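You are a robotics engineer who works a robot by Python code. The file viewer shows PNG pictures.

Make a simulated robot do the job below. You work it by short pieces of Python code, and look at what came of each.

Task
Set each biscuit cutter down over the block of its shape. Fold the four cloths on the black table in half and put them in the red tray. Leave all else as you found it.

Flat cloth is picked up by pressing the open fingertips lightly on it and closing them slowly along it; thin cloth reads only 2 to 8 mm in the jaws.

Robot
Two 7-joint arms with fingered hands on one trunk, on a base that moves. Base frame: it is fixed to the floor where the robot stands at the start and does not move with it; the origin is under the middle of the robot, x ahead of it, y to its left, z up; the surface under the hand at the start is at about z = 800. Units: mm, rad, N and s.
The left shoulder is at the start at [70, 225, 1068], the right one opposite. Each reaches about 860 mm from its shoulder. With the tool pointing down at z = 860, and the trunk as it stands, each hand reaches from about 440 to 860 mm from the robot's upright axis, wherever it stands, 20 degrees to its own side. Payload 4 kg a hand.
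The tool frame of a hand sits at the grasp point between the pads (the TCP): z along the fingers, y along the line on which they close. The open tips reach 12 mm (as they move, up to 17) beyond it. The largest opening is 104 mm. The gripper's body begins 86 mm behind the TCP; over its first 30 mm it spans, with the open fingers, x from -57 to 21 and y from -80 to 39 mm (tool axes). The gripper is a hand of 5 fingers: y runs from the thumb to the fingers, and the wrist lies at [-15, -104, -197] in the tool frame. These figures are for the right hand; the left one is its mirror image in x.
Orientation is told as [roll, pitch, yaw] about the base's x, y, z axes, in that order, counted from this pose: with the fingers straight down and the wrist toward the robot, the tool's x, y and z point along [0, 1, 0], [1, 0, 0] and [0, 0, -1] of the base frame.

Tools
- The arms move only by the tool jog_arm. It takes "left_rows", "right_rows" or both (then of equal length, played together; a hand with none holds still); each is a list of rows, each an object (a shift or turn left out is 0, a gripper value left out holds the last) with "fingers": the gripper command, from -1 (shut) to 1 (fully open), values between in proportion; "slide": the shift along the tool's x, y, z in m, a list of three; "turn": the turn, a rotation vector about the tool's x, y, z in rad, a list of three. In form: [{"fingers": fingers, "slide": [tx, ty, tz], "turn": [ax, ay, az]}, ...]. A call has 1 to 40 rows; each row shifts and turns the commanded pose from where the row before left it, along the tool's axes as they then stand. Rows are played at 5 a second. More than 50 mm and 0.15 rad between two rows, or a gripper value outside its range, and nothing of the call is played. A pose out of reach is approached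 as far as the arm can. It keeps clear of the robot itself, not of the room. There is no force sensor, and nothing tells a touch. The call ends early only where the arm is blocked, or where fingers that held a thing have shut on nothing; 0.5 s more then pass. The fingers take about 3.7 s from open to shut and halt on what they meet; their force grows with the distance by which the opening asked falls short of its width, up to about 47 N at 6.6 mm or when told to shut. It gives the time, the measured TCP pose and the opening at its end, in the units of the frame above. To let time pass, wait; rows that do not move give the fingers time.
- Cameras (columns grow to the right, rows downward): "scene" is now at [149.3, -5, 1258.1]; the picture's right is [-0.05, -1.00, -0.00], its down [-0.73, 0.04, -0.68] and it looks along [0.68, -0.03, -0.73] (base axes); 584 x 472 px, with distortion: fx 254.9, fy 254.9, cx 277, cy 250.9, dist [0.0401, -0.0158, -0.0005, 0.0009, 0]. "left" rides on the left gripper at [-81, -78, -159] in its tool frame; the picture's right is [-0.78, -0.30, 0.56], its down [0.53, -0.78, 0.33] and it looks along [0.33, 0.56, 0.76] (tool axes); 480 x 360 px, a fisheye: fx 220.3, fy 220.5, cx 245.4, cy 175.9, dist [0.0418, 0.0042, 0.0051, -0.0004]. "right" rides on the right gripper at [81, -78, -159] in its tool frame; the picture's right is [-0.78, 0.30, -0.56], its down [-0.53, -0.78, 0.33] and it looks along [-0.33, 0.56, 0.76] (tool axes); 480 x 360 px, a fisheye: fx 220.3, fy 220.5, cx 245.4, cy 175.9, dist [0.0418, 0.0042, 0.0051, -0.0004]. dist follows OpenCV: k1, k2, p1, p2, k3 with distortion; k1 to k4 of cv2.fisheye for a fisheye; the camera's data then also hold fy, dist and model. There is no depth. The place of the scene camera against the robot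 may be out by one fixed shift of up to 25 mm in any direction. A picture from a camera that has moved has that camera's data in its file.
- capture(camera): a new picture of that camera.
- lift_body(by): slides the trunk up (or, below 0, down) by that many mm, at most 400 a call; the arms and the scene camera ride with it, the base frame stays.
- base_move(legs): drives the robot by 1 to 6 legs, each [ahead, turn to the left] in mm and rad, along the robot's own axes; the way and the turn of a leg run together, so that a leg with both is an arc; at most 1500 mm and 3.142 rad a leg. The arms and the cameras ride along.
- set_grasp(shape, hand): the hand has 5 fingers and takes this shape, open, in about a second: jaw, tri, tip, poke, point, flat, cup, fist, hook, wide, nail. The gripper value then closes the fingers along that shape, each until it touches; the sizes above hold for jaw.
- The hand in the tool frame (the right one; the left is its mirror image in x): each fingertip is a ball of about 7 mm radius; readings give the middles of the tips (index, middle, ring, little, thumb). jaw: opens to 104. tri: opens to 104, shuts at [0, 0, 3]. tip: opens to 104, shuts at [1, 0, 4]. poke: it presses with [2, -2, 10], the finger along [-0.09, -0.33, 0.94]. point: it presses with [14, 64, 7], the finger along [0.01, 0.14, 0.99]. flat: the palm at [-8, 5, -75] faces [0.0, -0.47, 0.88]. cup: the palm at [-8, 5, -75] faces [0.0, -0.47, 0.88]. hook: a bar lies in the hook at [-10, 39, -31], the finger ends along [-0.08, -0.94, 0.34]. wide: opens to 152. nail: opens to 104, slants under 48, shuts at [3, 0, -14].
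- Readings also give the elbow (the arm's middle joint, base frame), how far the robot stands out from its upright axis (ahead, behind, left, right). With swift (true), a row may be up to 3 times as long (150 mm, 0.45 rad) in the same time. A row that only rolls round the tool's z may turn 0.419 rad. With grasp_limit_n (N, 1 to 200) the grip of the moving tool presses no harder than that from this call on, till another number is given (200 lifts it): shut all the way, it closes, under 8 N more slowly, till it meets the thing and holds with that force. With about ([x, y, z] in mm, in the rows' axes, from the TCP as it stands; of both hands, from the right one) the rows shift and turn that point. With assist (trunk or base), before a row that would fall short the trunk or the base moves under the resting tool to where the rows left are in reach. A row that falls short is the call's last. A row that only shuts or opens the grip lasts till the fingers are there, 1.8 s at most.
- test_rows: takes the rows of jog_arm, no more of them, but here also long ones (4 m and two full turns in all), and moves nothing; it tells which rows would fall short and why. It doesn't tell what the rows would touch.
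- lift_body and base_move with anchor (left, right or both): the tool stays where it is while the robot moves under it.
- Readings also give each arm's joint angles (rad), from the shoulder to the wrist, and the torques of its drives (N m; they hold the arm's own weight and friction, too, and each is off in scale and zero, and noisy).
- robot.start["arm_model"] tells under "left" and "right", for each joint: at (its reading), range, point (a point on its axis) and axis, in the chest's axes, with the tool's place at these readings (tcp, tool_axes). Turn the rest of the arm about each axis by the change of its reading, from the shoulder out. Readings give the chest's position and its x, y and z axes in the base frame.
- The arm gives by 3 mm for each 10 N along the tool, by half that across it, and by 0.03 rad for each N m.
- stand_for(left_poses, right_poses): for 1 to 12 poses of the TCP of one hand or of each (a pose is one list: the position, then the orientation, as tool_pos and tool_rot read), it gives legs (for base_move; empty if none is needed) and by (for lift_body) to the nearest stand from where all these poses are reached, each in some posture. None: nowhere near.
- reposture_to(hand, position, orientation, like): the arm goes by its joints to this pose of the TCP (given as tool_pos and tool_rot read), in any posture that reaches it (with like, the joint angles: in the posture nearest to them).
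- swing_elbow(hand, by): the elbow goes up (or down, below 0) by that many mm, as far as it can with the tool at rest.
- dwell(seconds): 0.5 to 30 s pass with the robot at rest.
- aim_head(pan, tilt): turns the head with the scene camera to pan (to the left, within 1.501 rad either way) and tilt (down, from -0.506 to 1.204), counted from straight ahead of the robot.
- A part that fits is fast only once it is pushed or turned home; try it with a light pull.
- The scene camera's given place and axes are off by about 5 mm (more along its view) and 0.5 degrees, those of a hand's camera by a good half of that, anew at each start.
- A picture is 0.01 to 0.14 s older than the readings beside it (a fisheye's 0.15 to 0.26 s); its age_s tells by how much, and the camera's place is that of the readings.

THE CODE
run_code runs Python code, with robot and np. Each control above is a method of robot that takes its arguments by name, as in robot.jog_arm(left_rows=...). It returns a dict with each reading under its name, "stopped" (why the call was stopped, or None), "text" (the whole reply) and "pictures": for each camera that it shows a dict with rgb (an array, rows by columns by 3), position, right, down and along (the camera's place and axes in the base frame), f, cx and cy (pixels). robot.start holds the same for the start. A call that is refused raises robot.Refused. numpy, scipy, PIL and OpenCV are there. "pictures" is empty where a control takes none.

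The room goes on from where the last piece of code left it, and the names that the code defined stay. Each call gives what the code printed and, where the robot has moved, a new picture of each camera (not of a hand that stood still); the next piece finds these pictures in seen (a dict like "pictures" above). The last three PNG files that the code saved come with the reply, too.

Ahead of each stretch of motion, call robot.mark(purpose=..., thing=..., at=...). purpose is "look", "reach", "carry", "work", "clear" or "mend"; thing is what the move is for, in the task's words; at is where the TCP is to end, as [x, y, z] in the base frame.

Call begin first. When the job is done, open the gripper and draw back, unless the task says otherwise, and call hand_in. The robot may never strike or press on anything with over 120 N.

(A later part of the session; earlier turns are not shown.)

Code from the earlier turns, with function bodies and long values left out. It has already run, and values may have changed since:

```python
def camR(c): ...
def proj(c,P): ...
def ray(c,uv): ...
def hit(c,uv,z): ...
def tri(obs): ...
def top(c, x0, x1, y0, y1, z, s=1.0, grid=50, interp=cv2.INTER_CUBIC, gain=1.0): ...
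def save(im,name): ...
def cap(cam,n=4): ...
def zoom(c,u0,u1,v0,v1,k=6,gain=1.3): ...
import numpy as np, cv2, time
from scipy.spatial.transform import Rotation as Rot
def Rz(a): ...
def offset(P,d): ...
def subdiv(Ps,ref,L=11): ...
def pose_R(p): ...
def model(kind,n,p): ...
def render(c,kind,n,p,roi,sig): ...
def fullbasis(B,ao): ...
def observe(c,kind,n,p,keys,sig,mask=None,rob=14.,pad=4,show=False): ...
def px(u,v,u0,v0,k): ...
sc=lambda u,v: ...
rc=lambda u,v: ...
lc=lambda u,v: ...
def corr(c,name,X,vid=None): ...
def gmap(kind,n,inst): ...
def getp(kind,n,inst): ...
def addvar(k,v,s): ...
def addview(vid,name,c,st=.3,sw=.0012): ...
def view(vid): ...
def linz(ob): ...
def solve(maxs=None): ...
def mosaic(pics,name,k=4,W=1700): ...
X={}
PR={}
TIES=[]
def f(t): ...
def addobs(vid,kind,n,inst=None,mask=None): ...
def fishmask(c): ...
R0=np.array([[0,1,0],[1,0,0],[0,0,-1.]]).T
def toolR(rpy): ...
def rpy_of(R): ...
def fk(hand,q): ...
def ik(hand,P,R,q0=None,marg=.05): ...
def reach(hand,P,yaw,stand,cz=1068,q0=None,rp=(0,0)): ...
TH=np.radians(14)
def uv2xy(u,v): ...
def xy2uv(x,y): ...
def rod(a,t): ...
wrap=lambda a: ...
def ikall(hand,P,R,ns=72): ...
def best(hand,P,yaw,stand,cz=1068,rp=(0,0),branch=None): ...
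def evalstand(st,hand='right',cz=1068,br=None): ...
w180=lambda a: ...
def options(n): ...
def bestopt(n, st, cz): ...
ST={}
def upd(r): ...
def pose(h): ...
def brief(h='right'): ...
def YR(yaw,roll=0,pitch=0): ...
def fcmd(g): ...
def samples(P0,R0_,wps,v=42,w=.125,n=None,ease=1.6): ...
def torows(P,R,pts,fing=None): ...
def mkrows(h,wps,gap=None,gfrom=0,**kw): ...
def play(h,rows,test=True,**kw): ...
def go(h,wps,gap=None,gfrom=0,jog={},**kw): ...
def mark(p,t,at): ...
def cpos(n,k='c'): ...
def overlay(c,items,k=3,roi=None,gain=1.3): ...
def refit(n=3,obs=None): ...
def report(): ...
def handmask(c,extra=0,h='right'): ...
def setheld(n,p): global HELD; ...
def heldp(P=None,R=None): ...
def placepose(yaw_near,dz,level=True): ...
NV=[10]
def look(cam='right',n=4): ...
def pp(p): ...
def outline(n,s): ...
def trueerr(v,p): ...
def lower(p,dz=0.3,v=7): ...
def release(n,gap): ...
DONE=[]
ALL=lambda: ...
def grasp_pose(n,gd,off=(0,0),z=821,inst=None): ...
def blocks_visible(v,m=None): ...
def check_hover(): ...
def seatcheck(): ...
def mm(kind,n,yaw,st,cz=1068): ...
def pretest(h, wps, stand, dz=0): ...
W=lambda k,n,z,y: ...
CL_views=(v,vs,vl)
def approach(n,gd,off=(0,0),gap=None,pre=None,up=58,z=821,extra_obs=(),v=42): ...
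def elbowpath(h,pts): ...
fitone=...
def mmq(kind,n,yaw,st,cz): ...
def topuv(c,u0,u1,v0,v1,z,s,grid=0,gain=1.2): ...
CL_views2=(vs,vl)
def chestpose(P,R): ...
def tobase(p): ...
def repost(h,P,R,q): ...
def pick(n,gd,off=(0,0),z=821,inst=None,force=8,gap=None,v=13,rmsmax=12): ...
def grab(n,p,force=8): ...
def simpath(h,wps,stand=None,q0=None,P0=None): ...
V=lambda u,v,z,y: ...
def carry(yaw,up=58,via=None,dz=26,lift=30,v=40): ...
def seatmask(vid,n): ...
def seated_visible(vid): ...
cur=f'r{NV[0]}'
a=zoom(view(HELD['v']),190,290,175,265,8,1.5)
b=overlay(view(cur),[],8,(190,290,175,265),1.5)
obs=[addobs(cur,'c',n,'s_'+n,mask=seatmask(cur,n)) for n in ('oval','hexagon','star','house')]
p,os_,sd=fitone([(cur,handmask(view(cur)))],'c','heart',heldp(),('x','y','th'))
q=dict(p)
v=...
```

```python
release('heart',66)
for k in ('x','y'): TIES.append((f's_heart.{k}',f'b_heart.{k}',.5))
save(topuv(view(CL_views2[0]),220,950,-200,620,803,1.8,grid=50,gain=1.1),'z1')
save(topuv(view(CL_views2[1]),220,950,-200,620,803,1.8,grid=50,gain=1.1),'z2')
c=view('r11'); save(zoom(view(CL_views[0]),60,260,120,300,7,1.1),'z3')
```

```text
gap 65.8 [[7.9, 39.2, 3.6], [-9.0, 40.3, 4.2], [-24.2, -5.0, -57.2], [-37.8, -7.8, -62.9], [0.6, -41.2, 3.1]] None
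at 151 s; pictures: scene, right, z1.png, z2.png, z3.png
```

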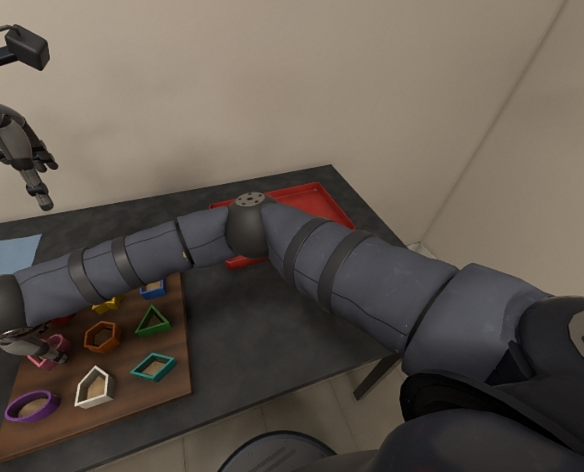

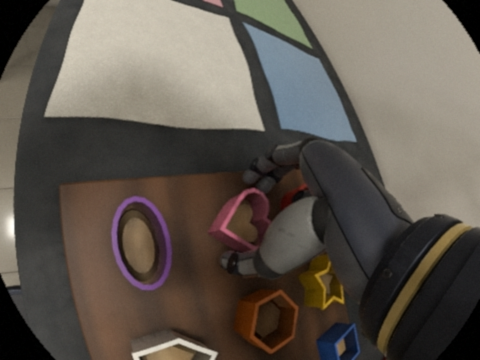

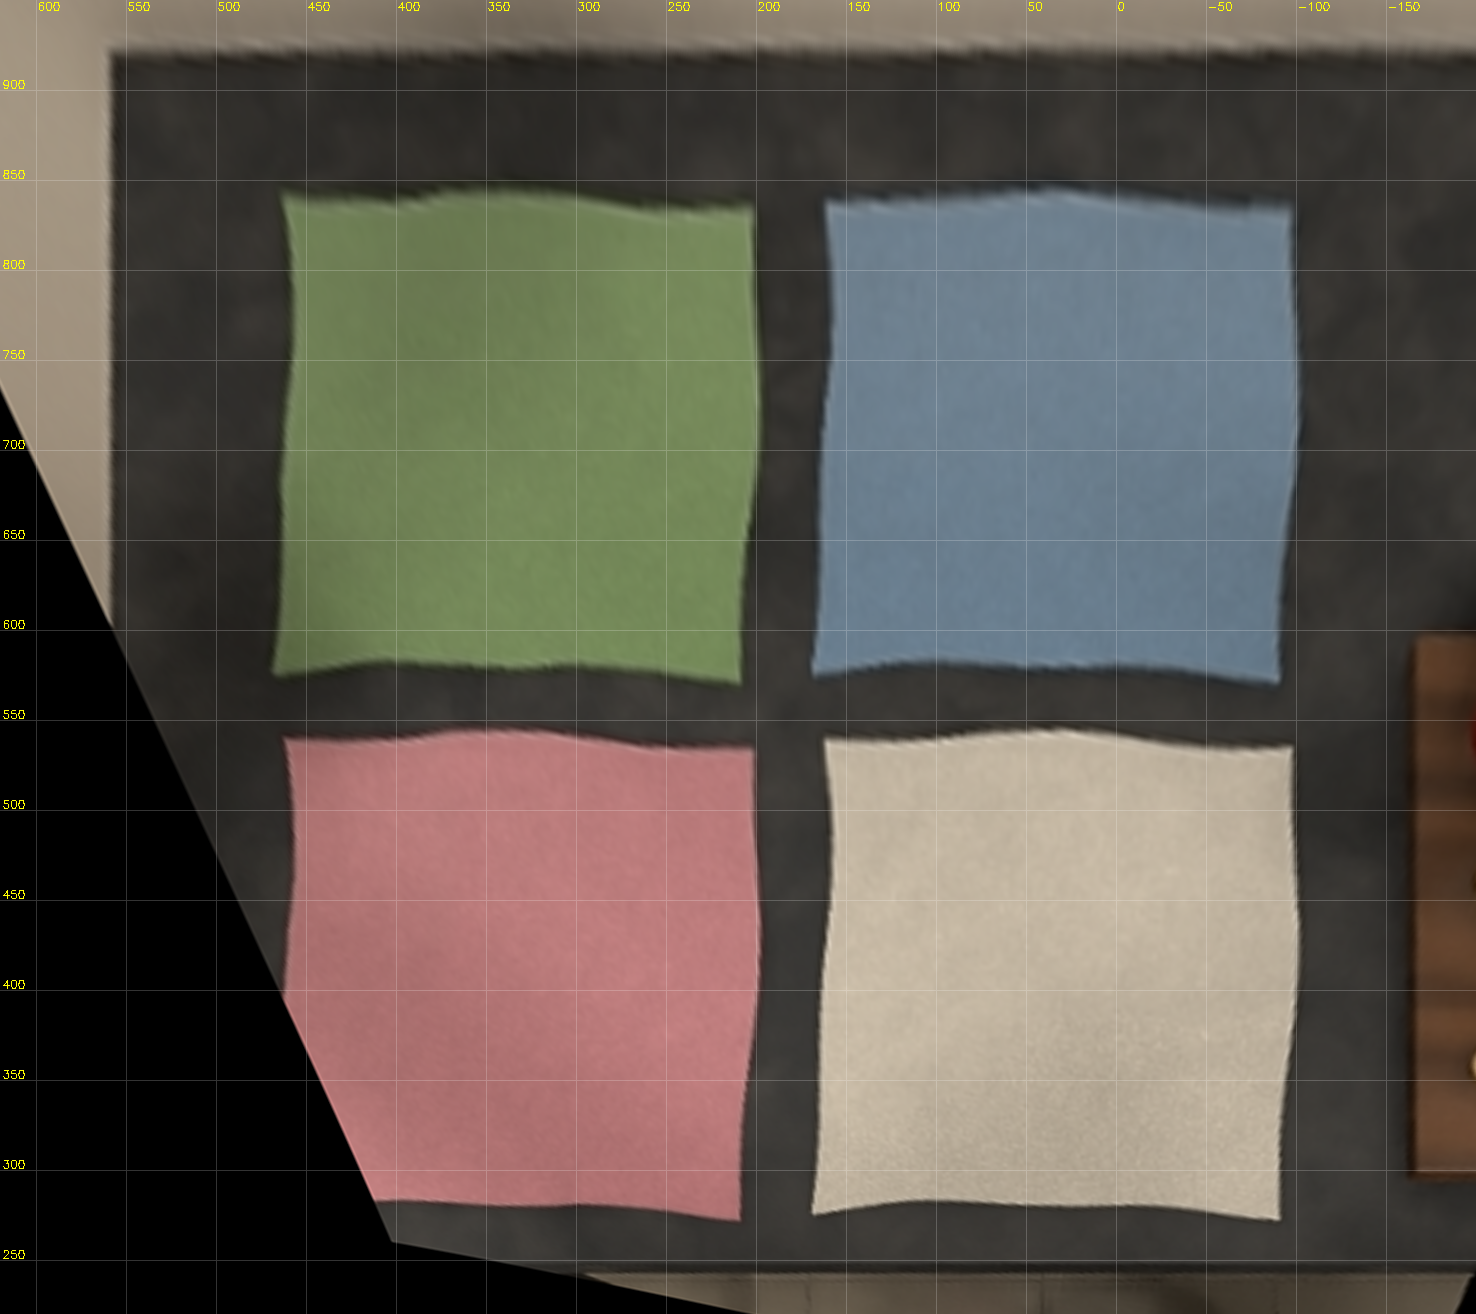

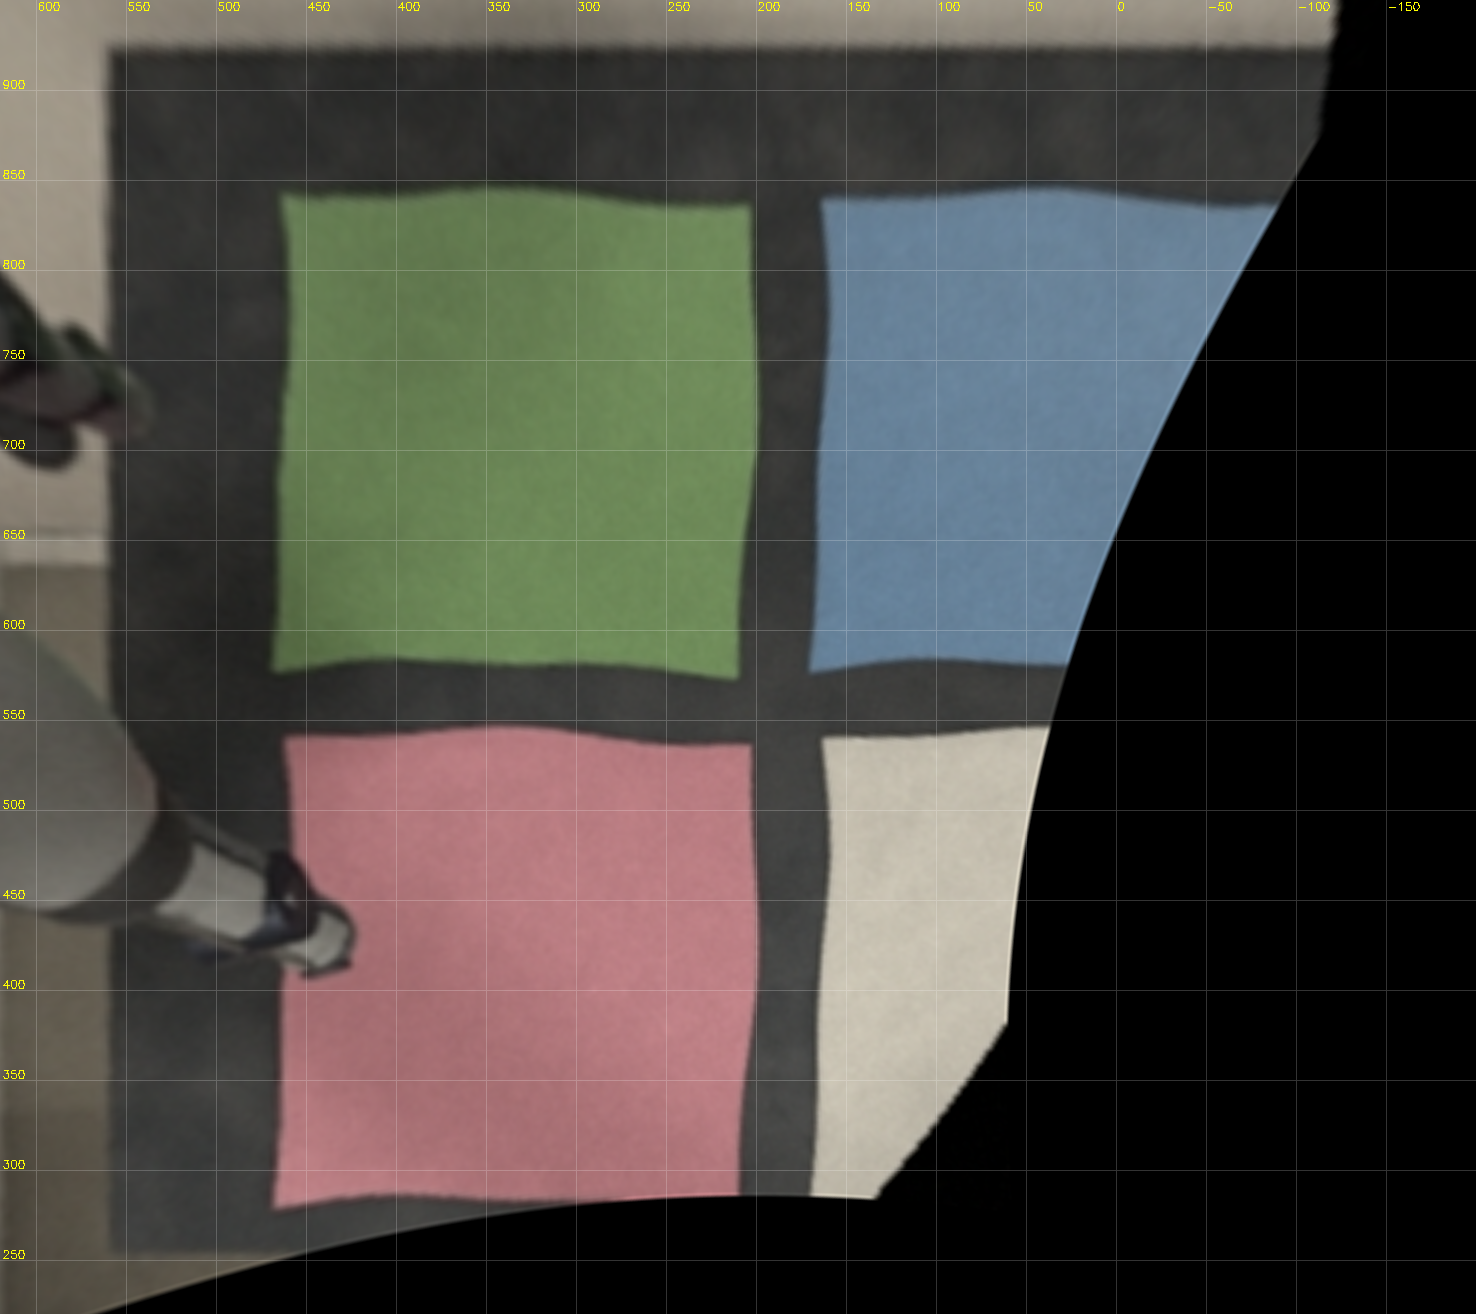

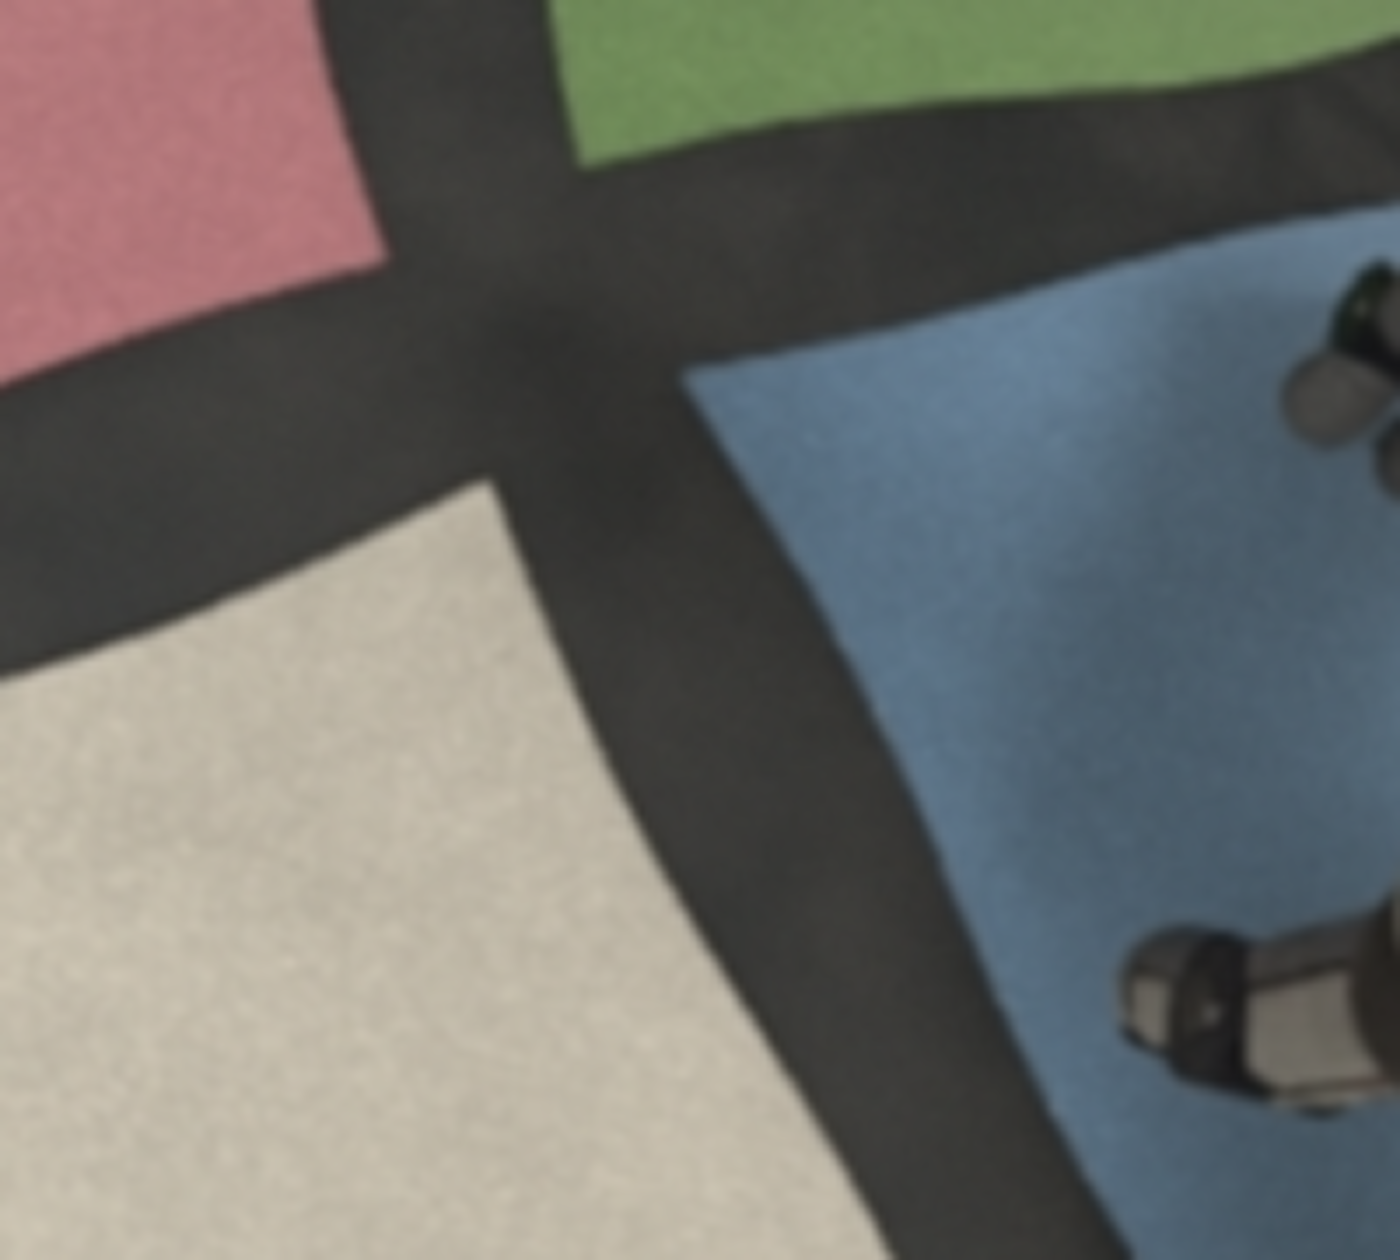

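```python
src5=r'''
def stand():
    A=np.array(ST['chest axes']); cp=np.array(ST['chest position']); return cp,np.arctan2(A[0,1],A[0,0])
SG={'left':1,'right':-1}
def handR(h,yaw,pitch=0,toe=0):
    # pitch>0: fingers lean forward (away from the robot)
    return Rz(np.radians(yaw))@Rot.from_euler('y',-np.radians(pitch)).as_matrix()@Rz(np.radians(-SG[h]*toe))@R0
def rel(h,x,half,z,pitch=0,toe=0,y=0):
    cp,hd=stand(); return Rz(hd)@[x,y+SG[h]*half,0]+[cp[0],cp[1],z],handR(h,np.degrees(hd),pitch,toe)
def tab(h,u,v,half,z,pitch=0,toe=0,dyaw=0):
    return Rz(TH)@[u,v,z]+Rz(TH+np.radians(dyaw))@[0,SG[h]*half,0],handR(h,14+dyaw,pitch,toe)
def mk2(f,gap=None,gfrom=0,**kw):
    n=kw.pop('n',None) or max(len(samples(*pose(h),f(h),**kw)) for h in SG); out={}
    for h in SG:
        P,R=pose(h); pts=samples(P,R,f(h),n=n,**kw)
        out[h+'_rows']=torows(P,R,pts,None if gap is None else [fcmd(gap) if i>=gfrom else None for i in range(n)])
    return out
def play2(rows,**kw):
    t=robot.test_rows(**rows)['text']
    if not t.startswith('every row is in reach'): print('TEST:',t); return None
    r=upd(robot.jog_arm(**rows,**kw)); brief2(); return r
def brief2():
    for h in SG:
        P,R=pose(h); print(h,'uv',np.round(Rz(-TH)@P,1),'rpy',np.round(np.degrees(rpy_of(Rz(-TH)@R)),1),'gap',ST[h+'_finger_gap'],'elb',np.round(Rz(-TH)@ST[h+'_elbow']),'q',np.round(ST[h+'_joint angles'],2),'tq',ST[h+'_joint torques'])
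    cp,hd=stand(); print(' t',ST['time'],'chest',np.round(Rz(-TH)@cp,1),'hd',round(np.degrees(hd)-14,2),'stopped',ST['stopped'])
def test2(f):
    out={}
    for h in SG: out[h+'_rows']=torows(*pose(h),f(h))
    return robot.test_rows(**out)['text'].split('\n')[0][:330]
'''
exec(src5)
def up_first(h):
    P,R=pose(h); return (P+[0,0,60 if h=='right' else 0],R)
for toe in (0,6,12):
  for half in (118,110):
    print(toe,half,test2(lambda h:[up_first(h),rel(h,520,half+60,960,0,toe),rel(h,500,half,930,0,toe),rel(h,406,half,810,0,toe),rel(h,406,half,950,0,toe),rel(h,520,half,1010,0,toe),rel(h,706,half,950,0,toe),rel(h,706,half,810,0,toe),rel(h,706,half,960,0,toe),rel(h,770,half,940,10,toe),rel(h,610,half,825,30,toe)]))
```

```text
0 118 every row is in reach
0 110 every row is in reach
6 118 every row is in reach
6 110 every row is in reach
12 118 every row is in reach
12 110 every row is in reach
at 151 s; pictures: scene
```

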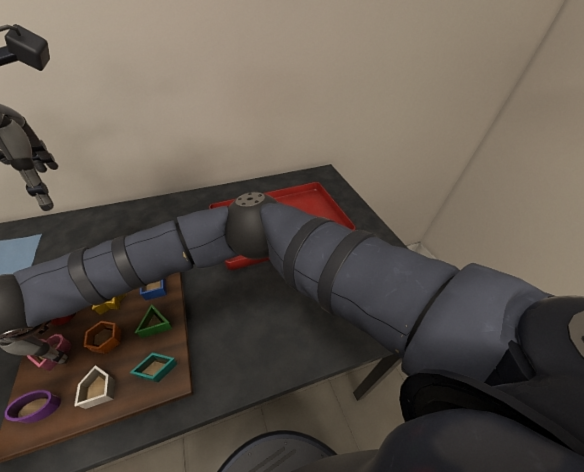

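```python
c=view('s0'); P0=np.array(robot.start['left_tool_pos'])
for x in (500,515,530):
    out=[]
    for uv in [(774,137),(737,205),(690,150),(725,86)]:
        r_=ray(c,px(*uv,0,0,3)); Pt=c['position']+r_*(x-c['position'][0])/r_[0]; out.append(np.round(R0.T@(Pt-P0)))
    print(x,out)
for half in (105,100,95,85):
    print(half,test2(lambda h:[up_first(h),rel(h,520,half+60,960),rel(h,500,half,930)]))
```

```text
500 [array([-102., -103., -177.]), array([ -87., -103., -157.]), array([ -72., -103., -173.]), array([ -86., -103., -191.])]
515 [array([-102.,  -88., -175.]), array([ -86.,  -88., -154.]), array([ -70.,  -88., -171.]), array([ -85.,  -88., -189.])]
530 [array([-102.,  -73., -172.]), array([ -86.,  -73., -151.]), array([ -69.,  -73., -169.]), array([ -84.,  -73., -187.])]
105 every row is in reach
100 every row is in reach
95 every row is in reach
85 every row is in reach
at 151 s; pictures: scene
```

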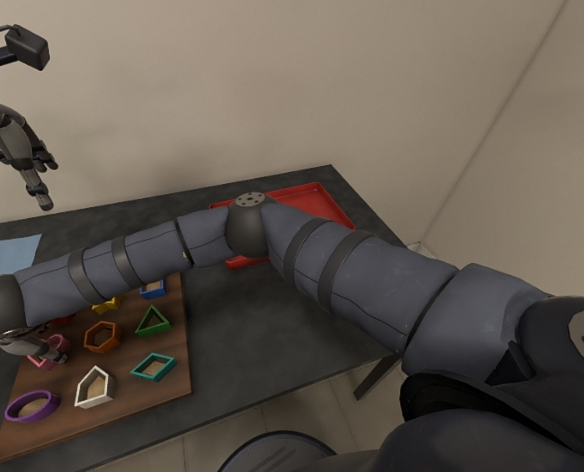

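```python
r=upd(robot.lift_body(by=60))
v=look(); HEARTV=v
mark('reach','white cloth',[*uv2xy(409,33-114),812])
r=upd(robot.set_grasp(shape='tri',hand='left'))
def f(h):
    P,R=pose(h)
    if h=='right': return [rel(h,500,20,915,0,15),rel(h,420,122,905)]
    return [rel(h,500,175,1010),rel(h,420,122,905)]
rows=mk2(f,gap=46)
# camera-to-camera distance along the way
n=len(rows['left_rows']); pts={h:samples(*pose(h),f(h),n=n) for h in SG}
print(n,[int(np.linalg.norm((pts['left'][i][0]+pts['left'][i][1]@[-86,-85,-170])-(pts['right'][i][0]+pts['right'][i][1]@[86,-85,-170]))) for i in range(n)])
print([int(np.linalg.norm(pts['left'][i][0]-pts['right'][i][0])) for i in range(n)])
print(robot.test_rows(**rows)['text'])
p,os_,sd=fitone([(v,seatmask(v,'heart'))],'c','heart',getp('c','heart','s_heart'),('z',)); print(pp(p))
save(overlay(view(v),ALL(),3),'z1')
```

```text
11 [340, 280, 224, 173, 130, 98, 81, 75, 73, 72, 71]
[275, 223, 183, 161, 161, 178, 201, 219, 232, 241, 243]
every row is in reach
left fingertips at the last pose, as now bent (base frame): [[520.0, -216.0, 903.0], [514.0, -200.0, 902.0], [447.0, -212.0, 958.0], [441.0, -203.0, 961.0], [410.0, -257.0, 904.0]]
right fingertips at the last pose, as now bent (base frame): [[599.0, -431.0, 903.0], [606.0, -446.0, 903.0], [569.0, -480.0, 963.0], [572.0, -491.0, 969.0], [528.0, -471.0, 904.0]]
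x=477.51 y=-103.29 th=14.10 z=827.02 rx=0.00 ry=0.00
at 153 s; pictures: scene, right, left, z1.png
```

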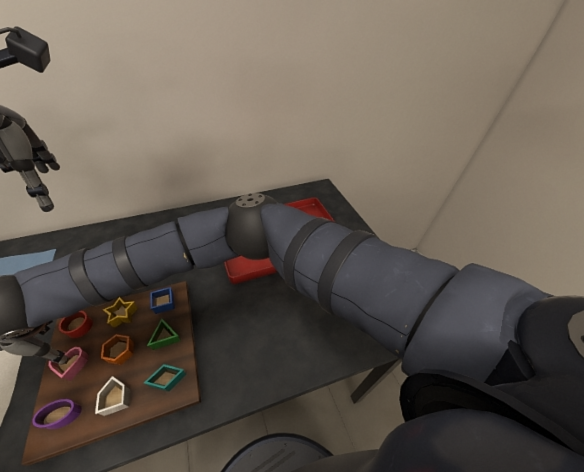

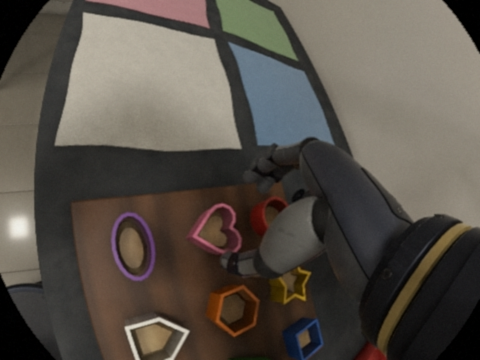

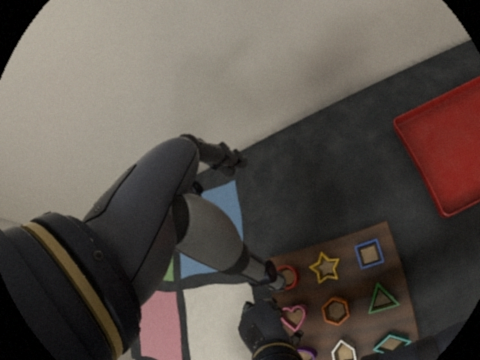

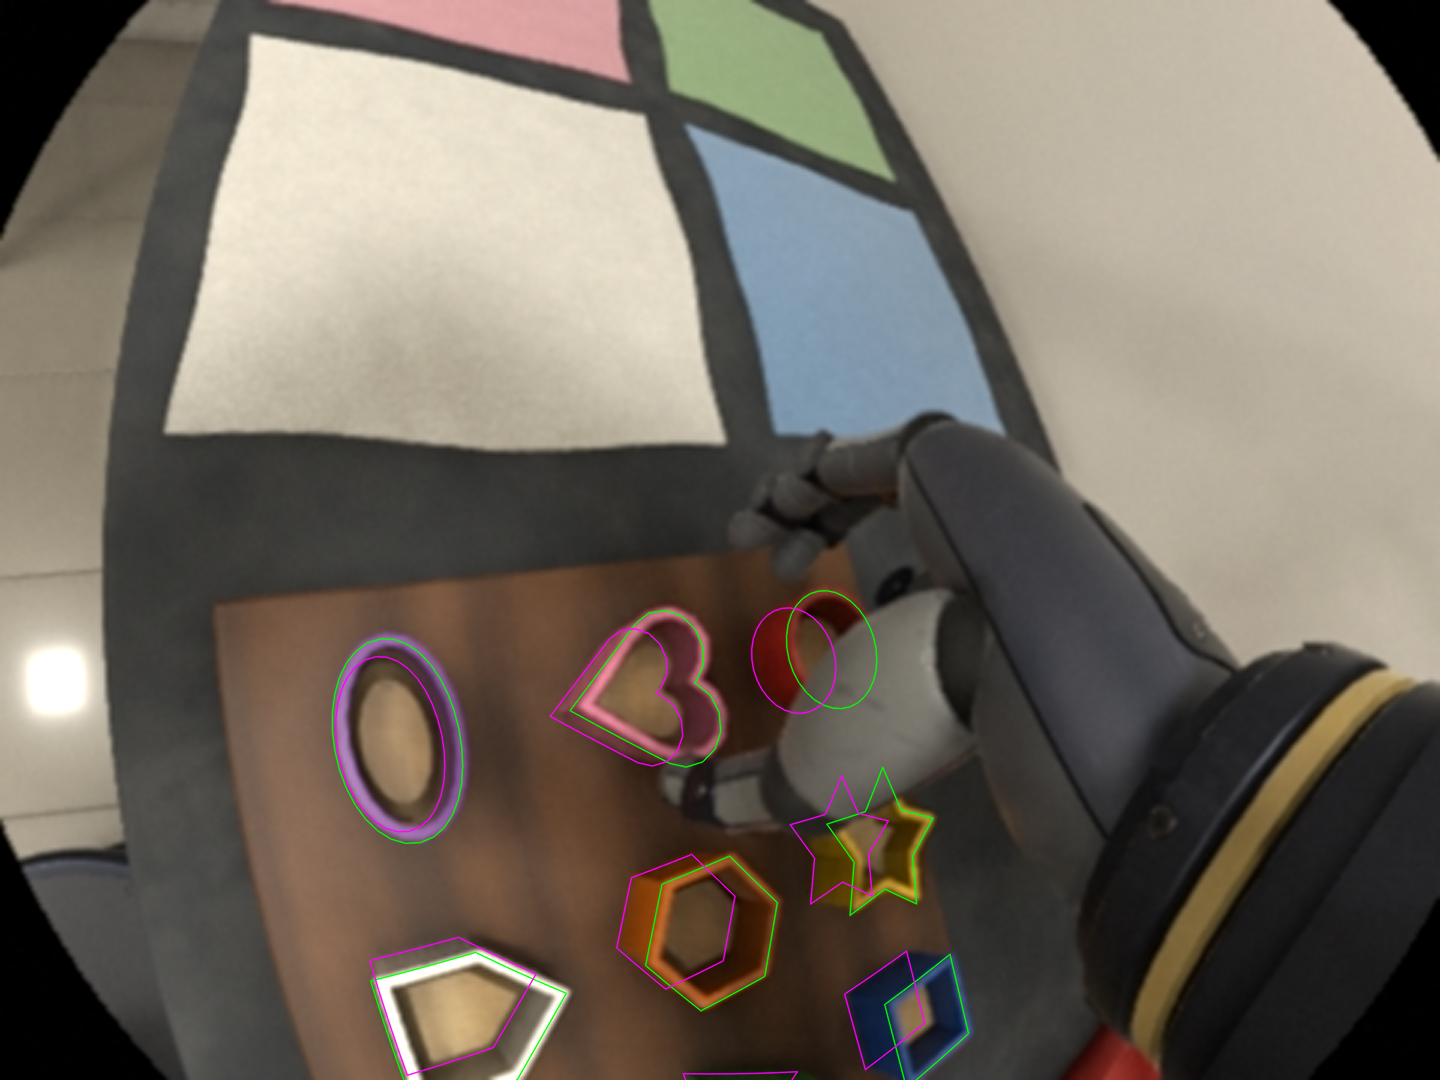

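```python
vs=look('scene',6); vl=look('left',6); v=HEARTV
for i in range(3): PR[f'{v}.t{i}']=(0,.8)
obs=[addobs(v,'c',n,'s_'+n,mask=seatmask(v,n)) for n in ('oval','hexagon','house','square')]+[addobs(vs,'c',n,'s_'+n,mask=seatmask(vs,n)) for n in ('oval','hexagon','house','square','diamond','triangle','star')]+[addobs(vl,'c',n,'s_'+n,mask=seatmask(vl,n)) for n in ('hexagon','square','triangle','star')]
refit(5,obs)
for n in DONE:
    vv=[vs]+([v] if n in('oval','hexagon','house','square','heart') else [])+([vl] if n in('hexagon','square','triangle','star') else [])
    p,os_,sd=fitone([(k,seatmask(k,n)) for k in vv],'c',n,getp('c',n,'s_'+n),('x','y','th','z') if len(vv)>1 else ('z',))
    print(n,'dx %.1f dy %.1f dz %.1f th %.1f'%(p['x']-X[f'b_{n}.x'],p['y']-X[f'b_{n}.y'],p['z']-X['zb'],np.degrees(p['th'])),len(vv))
save(np.hstack([overlay(view(vs),ALL(),5,(20,200,275,445)),zoom(view(vs),20,200,275,445,5)]),'z1')
```

```text
hexagon dx -0.8 dy -0.3 dz 0.1 th 14.7 3
star dx -0.7 dy 0.6 dz -0.6 th 13.8 2
diamond dx -0.0 dy -0.5 dz 0.2 th 13.9 1
triangle dx 0.1 dy -0.7 dz -0.2 th 15.1 2
circle dx -0.2 dy 0.4 dz -0.4 th 14.1 1
oval dx 0.1 dy 1.1 dz -0.2 th 14.1 2
square dx 0.8 dy -0.4 dz 0.0 th 14.3 3
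house dx 0.7 dy 0.5 dz 0.3 th 14.1 2
heart dx 0.6 dy 0.6 dz -0.0 th 15.4 2
at 153 s; pictures: z1.png
```

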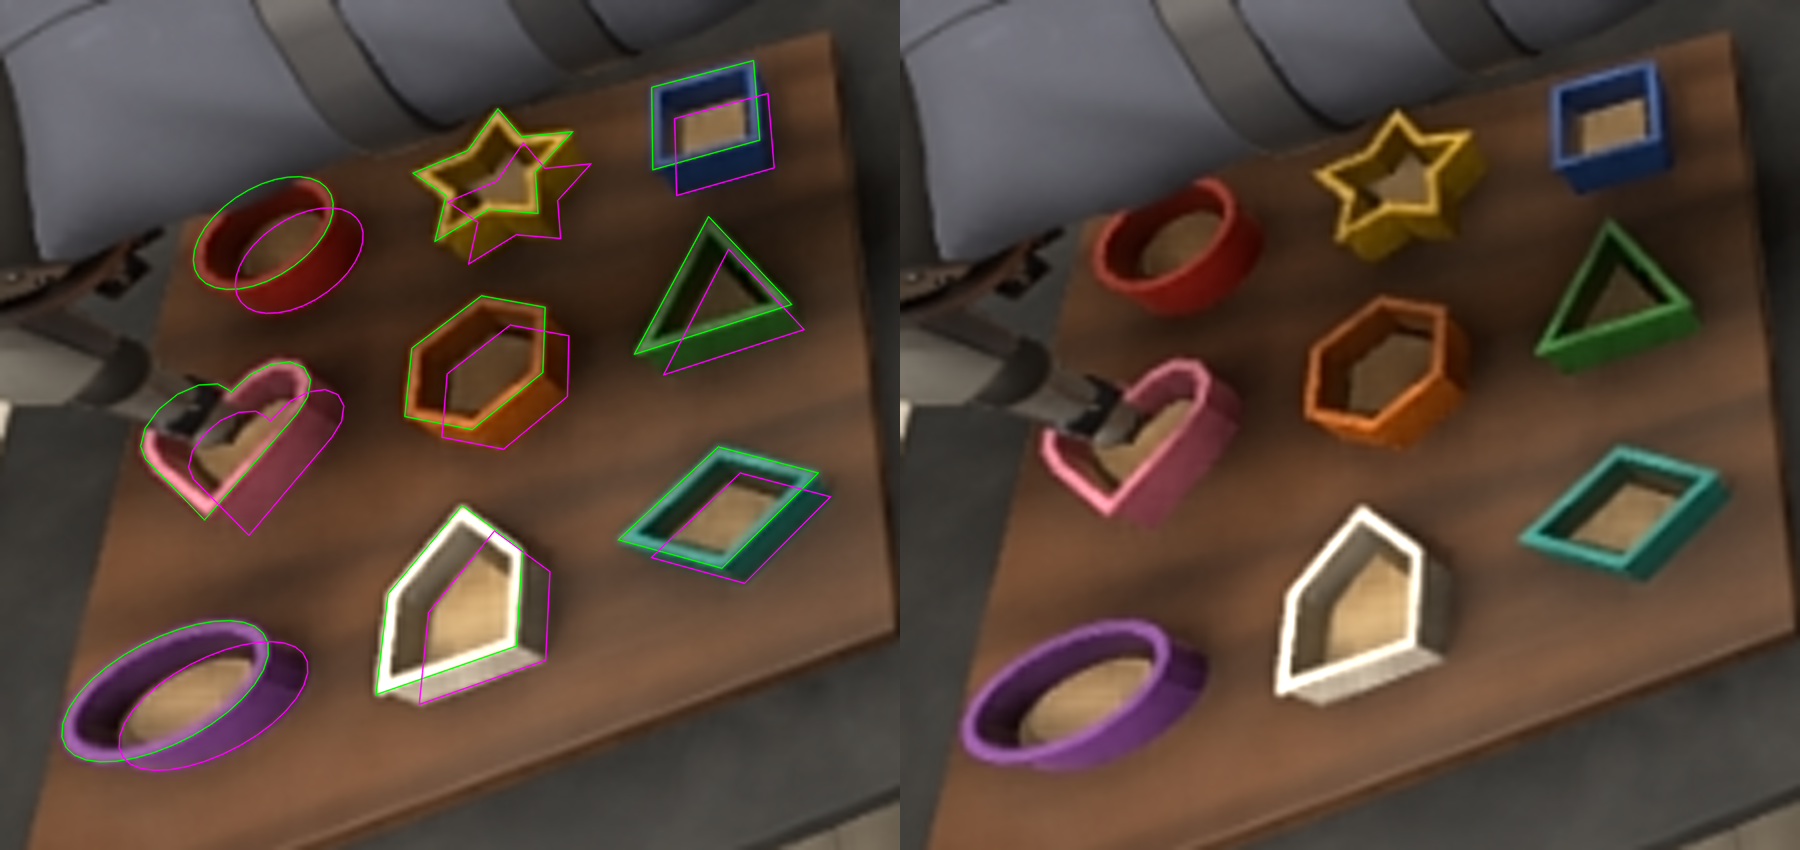

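```python
n=15
pr=samples(*pose('right'),[rel('right',480,20,912,0,15),rel('right',420,122,905)],n=11); pr+= [pr[-1]]*(n-11)
pl=samples(*pose('left'),[rel('left',520,165,1070),rel('left',420,122,905)],n=11); pl=[pose('left')]*(n-11)+pl
def keypts(h,P,R):
    s=SG[h]; return np.array([P+R@np.array(a)*1. for a in [(-86*s,-85,-170),(15*s,-104,-197),(0,0,0),(0,50,-20),(0,-45,-10),(10*s,-30,-110),(-40*s,-90,-170)]])
print([int(np.min(np.linalg.norm(keypts('left',*pl[i])[:,None]-keypts('right',*pr[i])[None],axis=2))) for i in range(n)])
rows={'left_rows':torows(*pose('left'),pl,[fcmd(46)]*n),'right_rows':torows(*pose('right'),pr,[fcmd(46)]*n)}
play2(rows)
def drive_to(v,turn=+1,u=3):
    cp,hd=stand(); cu,cv_=xy2uv(*cp[:2]); d=np.array([u-cu,v-cv_]); L=np.linalg.norm(d); a=np.arctan2(d[1],d[0]); s=1
    if np.sign(a)!=turn: a=wrap(a+np.pi); s=-1
    return [[0,float(wrap(a+TH-hd))],[float(s*L),0],[0,float(-a)]]
legs=drive_to(33); print(legs)
r=upd(robot.base_move(legs=legs)); r=upd(robot.aim_head(pan=0,tilt=0.92)); brief2()
vs=look('scene'); save(topuv(view(vs),220,950,-300,520,803,1.8,grid=50,gain=1.1),'z1')
```

```text
[149, 139, 139, 150, 154, 155, 160, 178, 179, 173, 156, 129, 103, 80, 71]
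left uv [ 394.3 -337.8  905.2] rpy [ 0.   0.  10.4] gap 44.0 elb [ 202.  -46. 1063.] q [ 1.01  0.78 -1.35  2.38  0.52 -1.67  1.44] tq [11.66, 2.38, 5.98, 0.47, -0.91, 0.03, 0.03]
right uv [ 438.5 -577.3  907.1] rpy [-0.2 -0.3 10.5] gap 45.8 elb [ 384. -917. 1121.] q [ 1.28  0.8  -1.63  2.38  0.59 -1.56  1.61] tq [13.32, 2.32, 6.52, 2.46, -0.7, -0.07, -0.07]
 t 156.5 chest [   2.9 -533.  1190.8] hd 10.38 stopped None
[[0, 1.3894878194887275], [566.0430525080129, 0], [0, -1.570676755758889]]
left uv [443.5 139.9 905.3] rpy [ 0.   0.  -1.9] gap 44.0 elb [ 318.  466. 1063.] q [ 1.01  0.78 -1.35  2.38  0.52 -1.67  1.44] tq [11.64, 2.41, 5.93, 1.02, -0.84, 0.06, 0.12]
right uv [ 435.5 -103.5  906.8] rpy [-0.2 -0.3 -1.8] gap 45.8 elb [ 309. -424. 1120.] q [ 1.28  0.8  -1.63  2.38  0.59 -1.56  1.61] tq [13.7, 2.07, 6.65, 2.63, -0.73, -0.14, -0.04]
 t 168.1 chest [  19.7   32.7 1190.8] hd -1.94 stopped None
at 168 s; pictures: scene, right, left, z1.png
```

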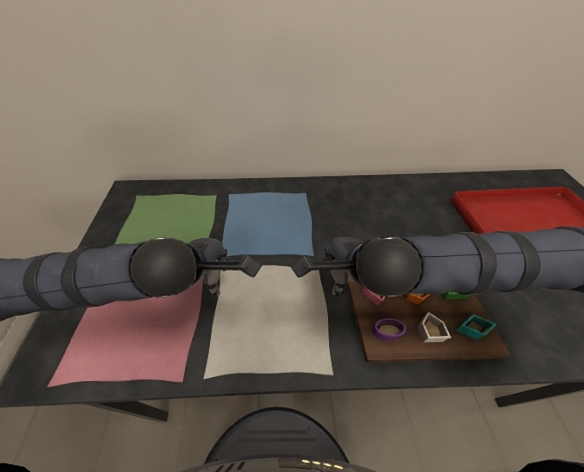

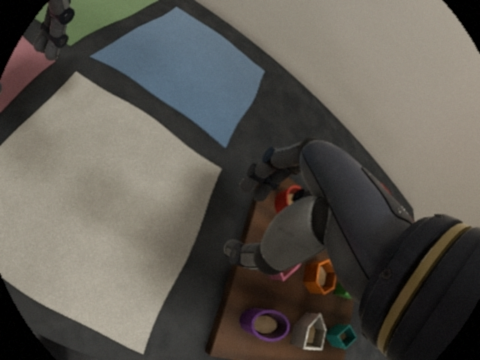

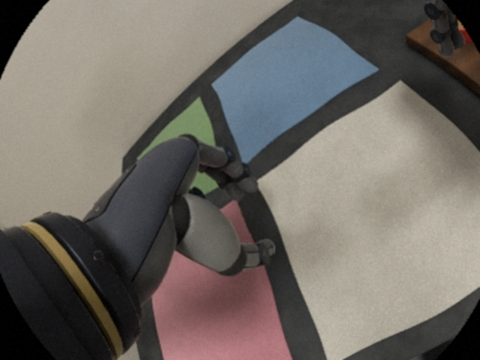

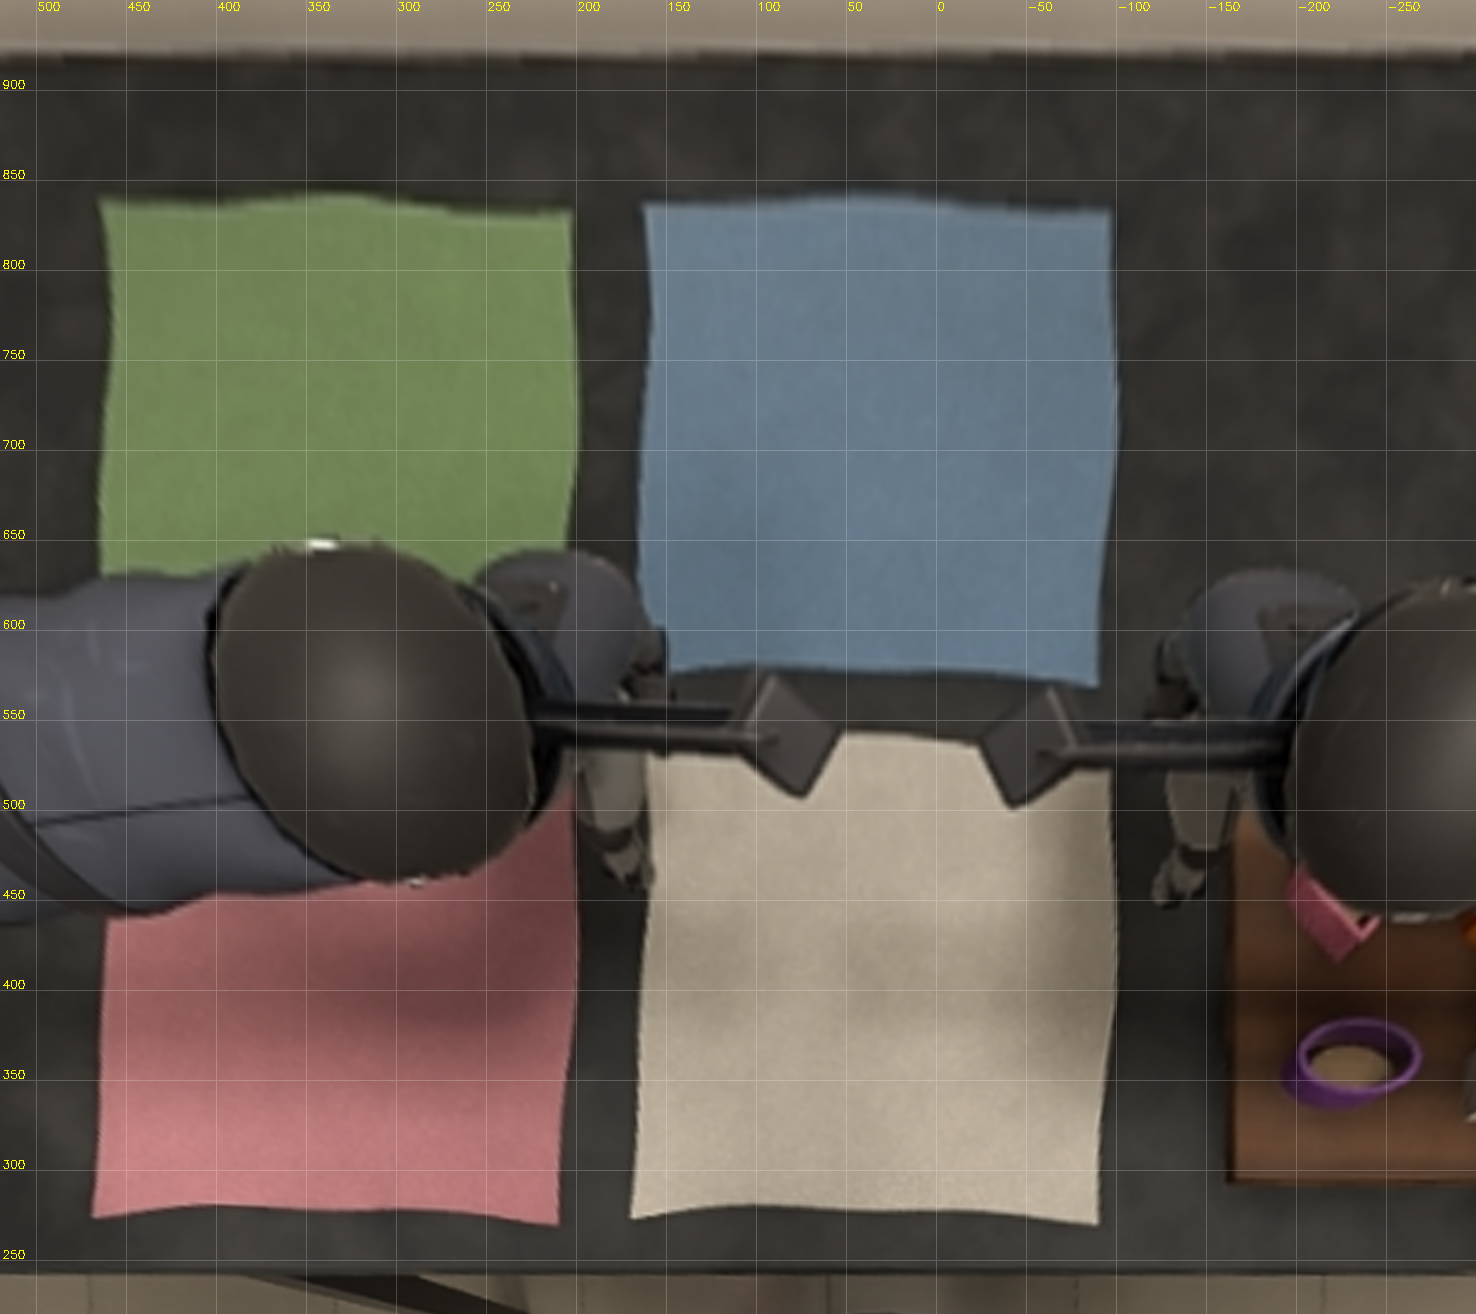

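```python
v=look(); vl=look('left')
save(np.hstack([topuv(view(vl),250,570,-130,200,803,2.5,grid=50,gain=1.1),topuv(view(v),250,570,-130,200,803,2.5,grid=50,gain=1.1)]),'z1')
def pinchpose(h,uL,uR,vc,z,half=114,pitch=1):
    dy=np.degrees(np.arctan2(uR-uL,2*half)); return tab(h,(uL+uR)/2,vc,half,z,pitch,0,dy)
print(test2(lambda h:[pinchpose(h,409,405,31,z) for z in (860,810,900,950)]+[tab(h,500,31,114,1000)]))
mark('reach','white cloth',pinchpose('right',409,405,31,811)[0])
play2(mk2(lambda h:[pinchpose(h,409,405,31,850),pinchpose(h,409,405,31,820)],v=22))
for h in SG: print(ST[h+'_fingertips'])
```

```text
left hand would fall short: row 4 (row 4: joint 4 at its end (1 is at the shoulder); short by 28.0 mm and 0.0 rad; another posture of the arm reaches the last pose; with assist the robot looks for a place from which the rows are in reach)
left uv [409.  144.4 820.1] rpy [-0.  -1.  -0.9] gap 44.0 elb [ 282.  472. 1022.] q [ 0.81  0.8  -1.5   2.35  0.19 -1.57  1.54] tq [9.71, 4.02, 5.1, 2.47, -0.86, 0.04, 0.06]
right uv [404.9 -82.7 820.5] rpy [ 0.2 -0.9 -0.9] gap 45.8 elb [ 307. -403. 1066.] q [ 1.1   0.71 -1.8   2.32  0.28 -1.53  1.73] tq [12.61, 2.83, 5.88, 4.02, -0.67, -0.27, -0.06]
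 t 169.8 chest [  19.6   32.7 1189.8] hd -1.95 stopped None
[[-9.0, 29.4, 3.5], [8.3, 30.5, 3.9], [25.0, -7.3, -54.9], [36.6, -7.8, -61.0], [0.0, -30.9, 3.2]]
[[7.8, 30.4, 3.9], [-7.8, 29.9, 3.5], [-25.3, -7.7, -54.0], [-37.2, -7.8, -61.9], [0.3, -30.4, 2.7]]
at 170 s; pictures: scene, right, left, z1.png
```

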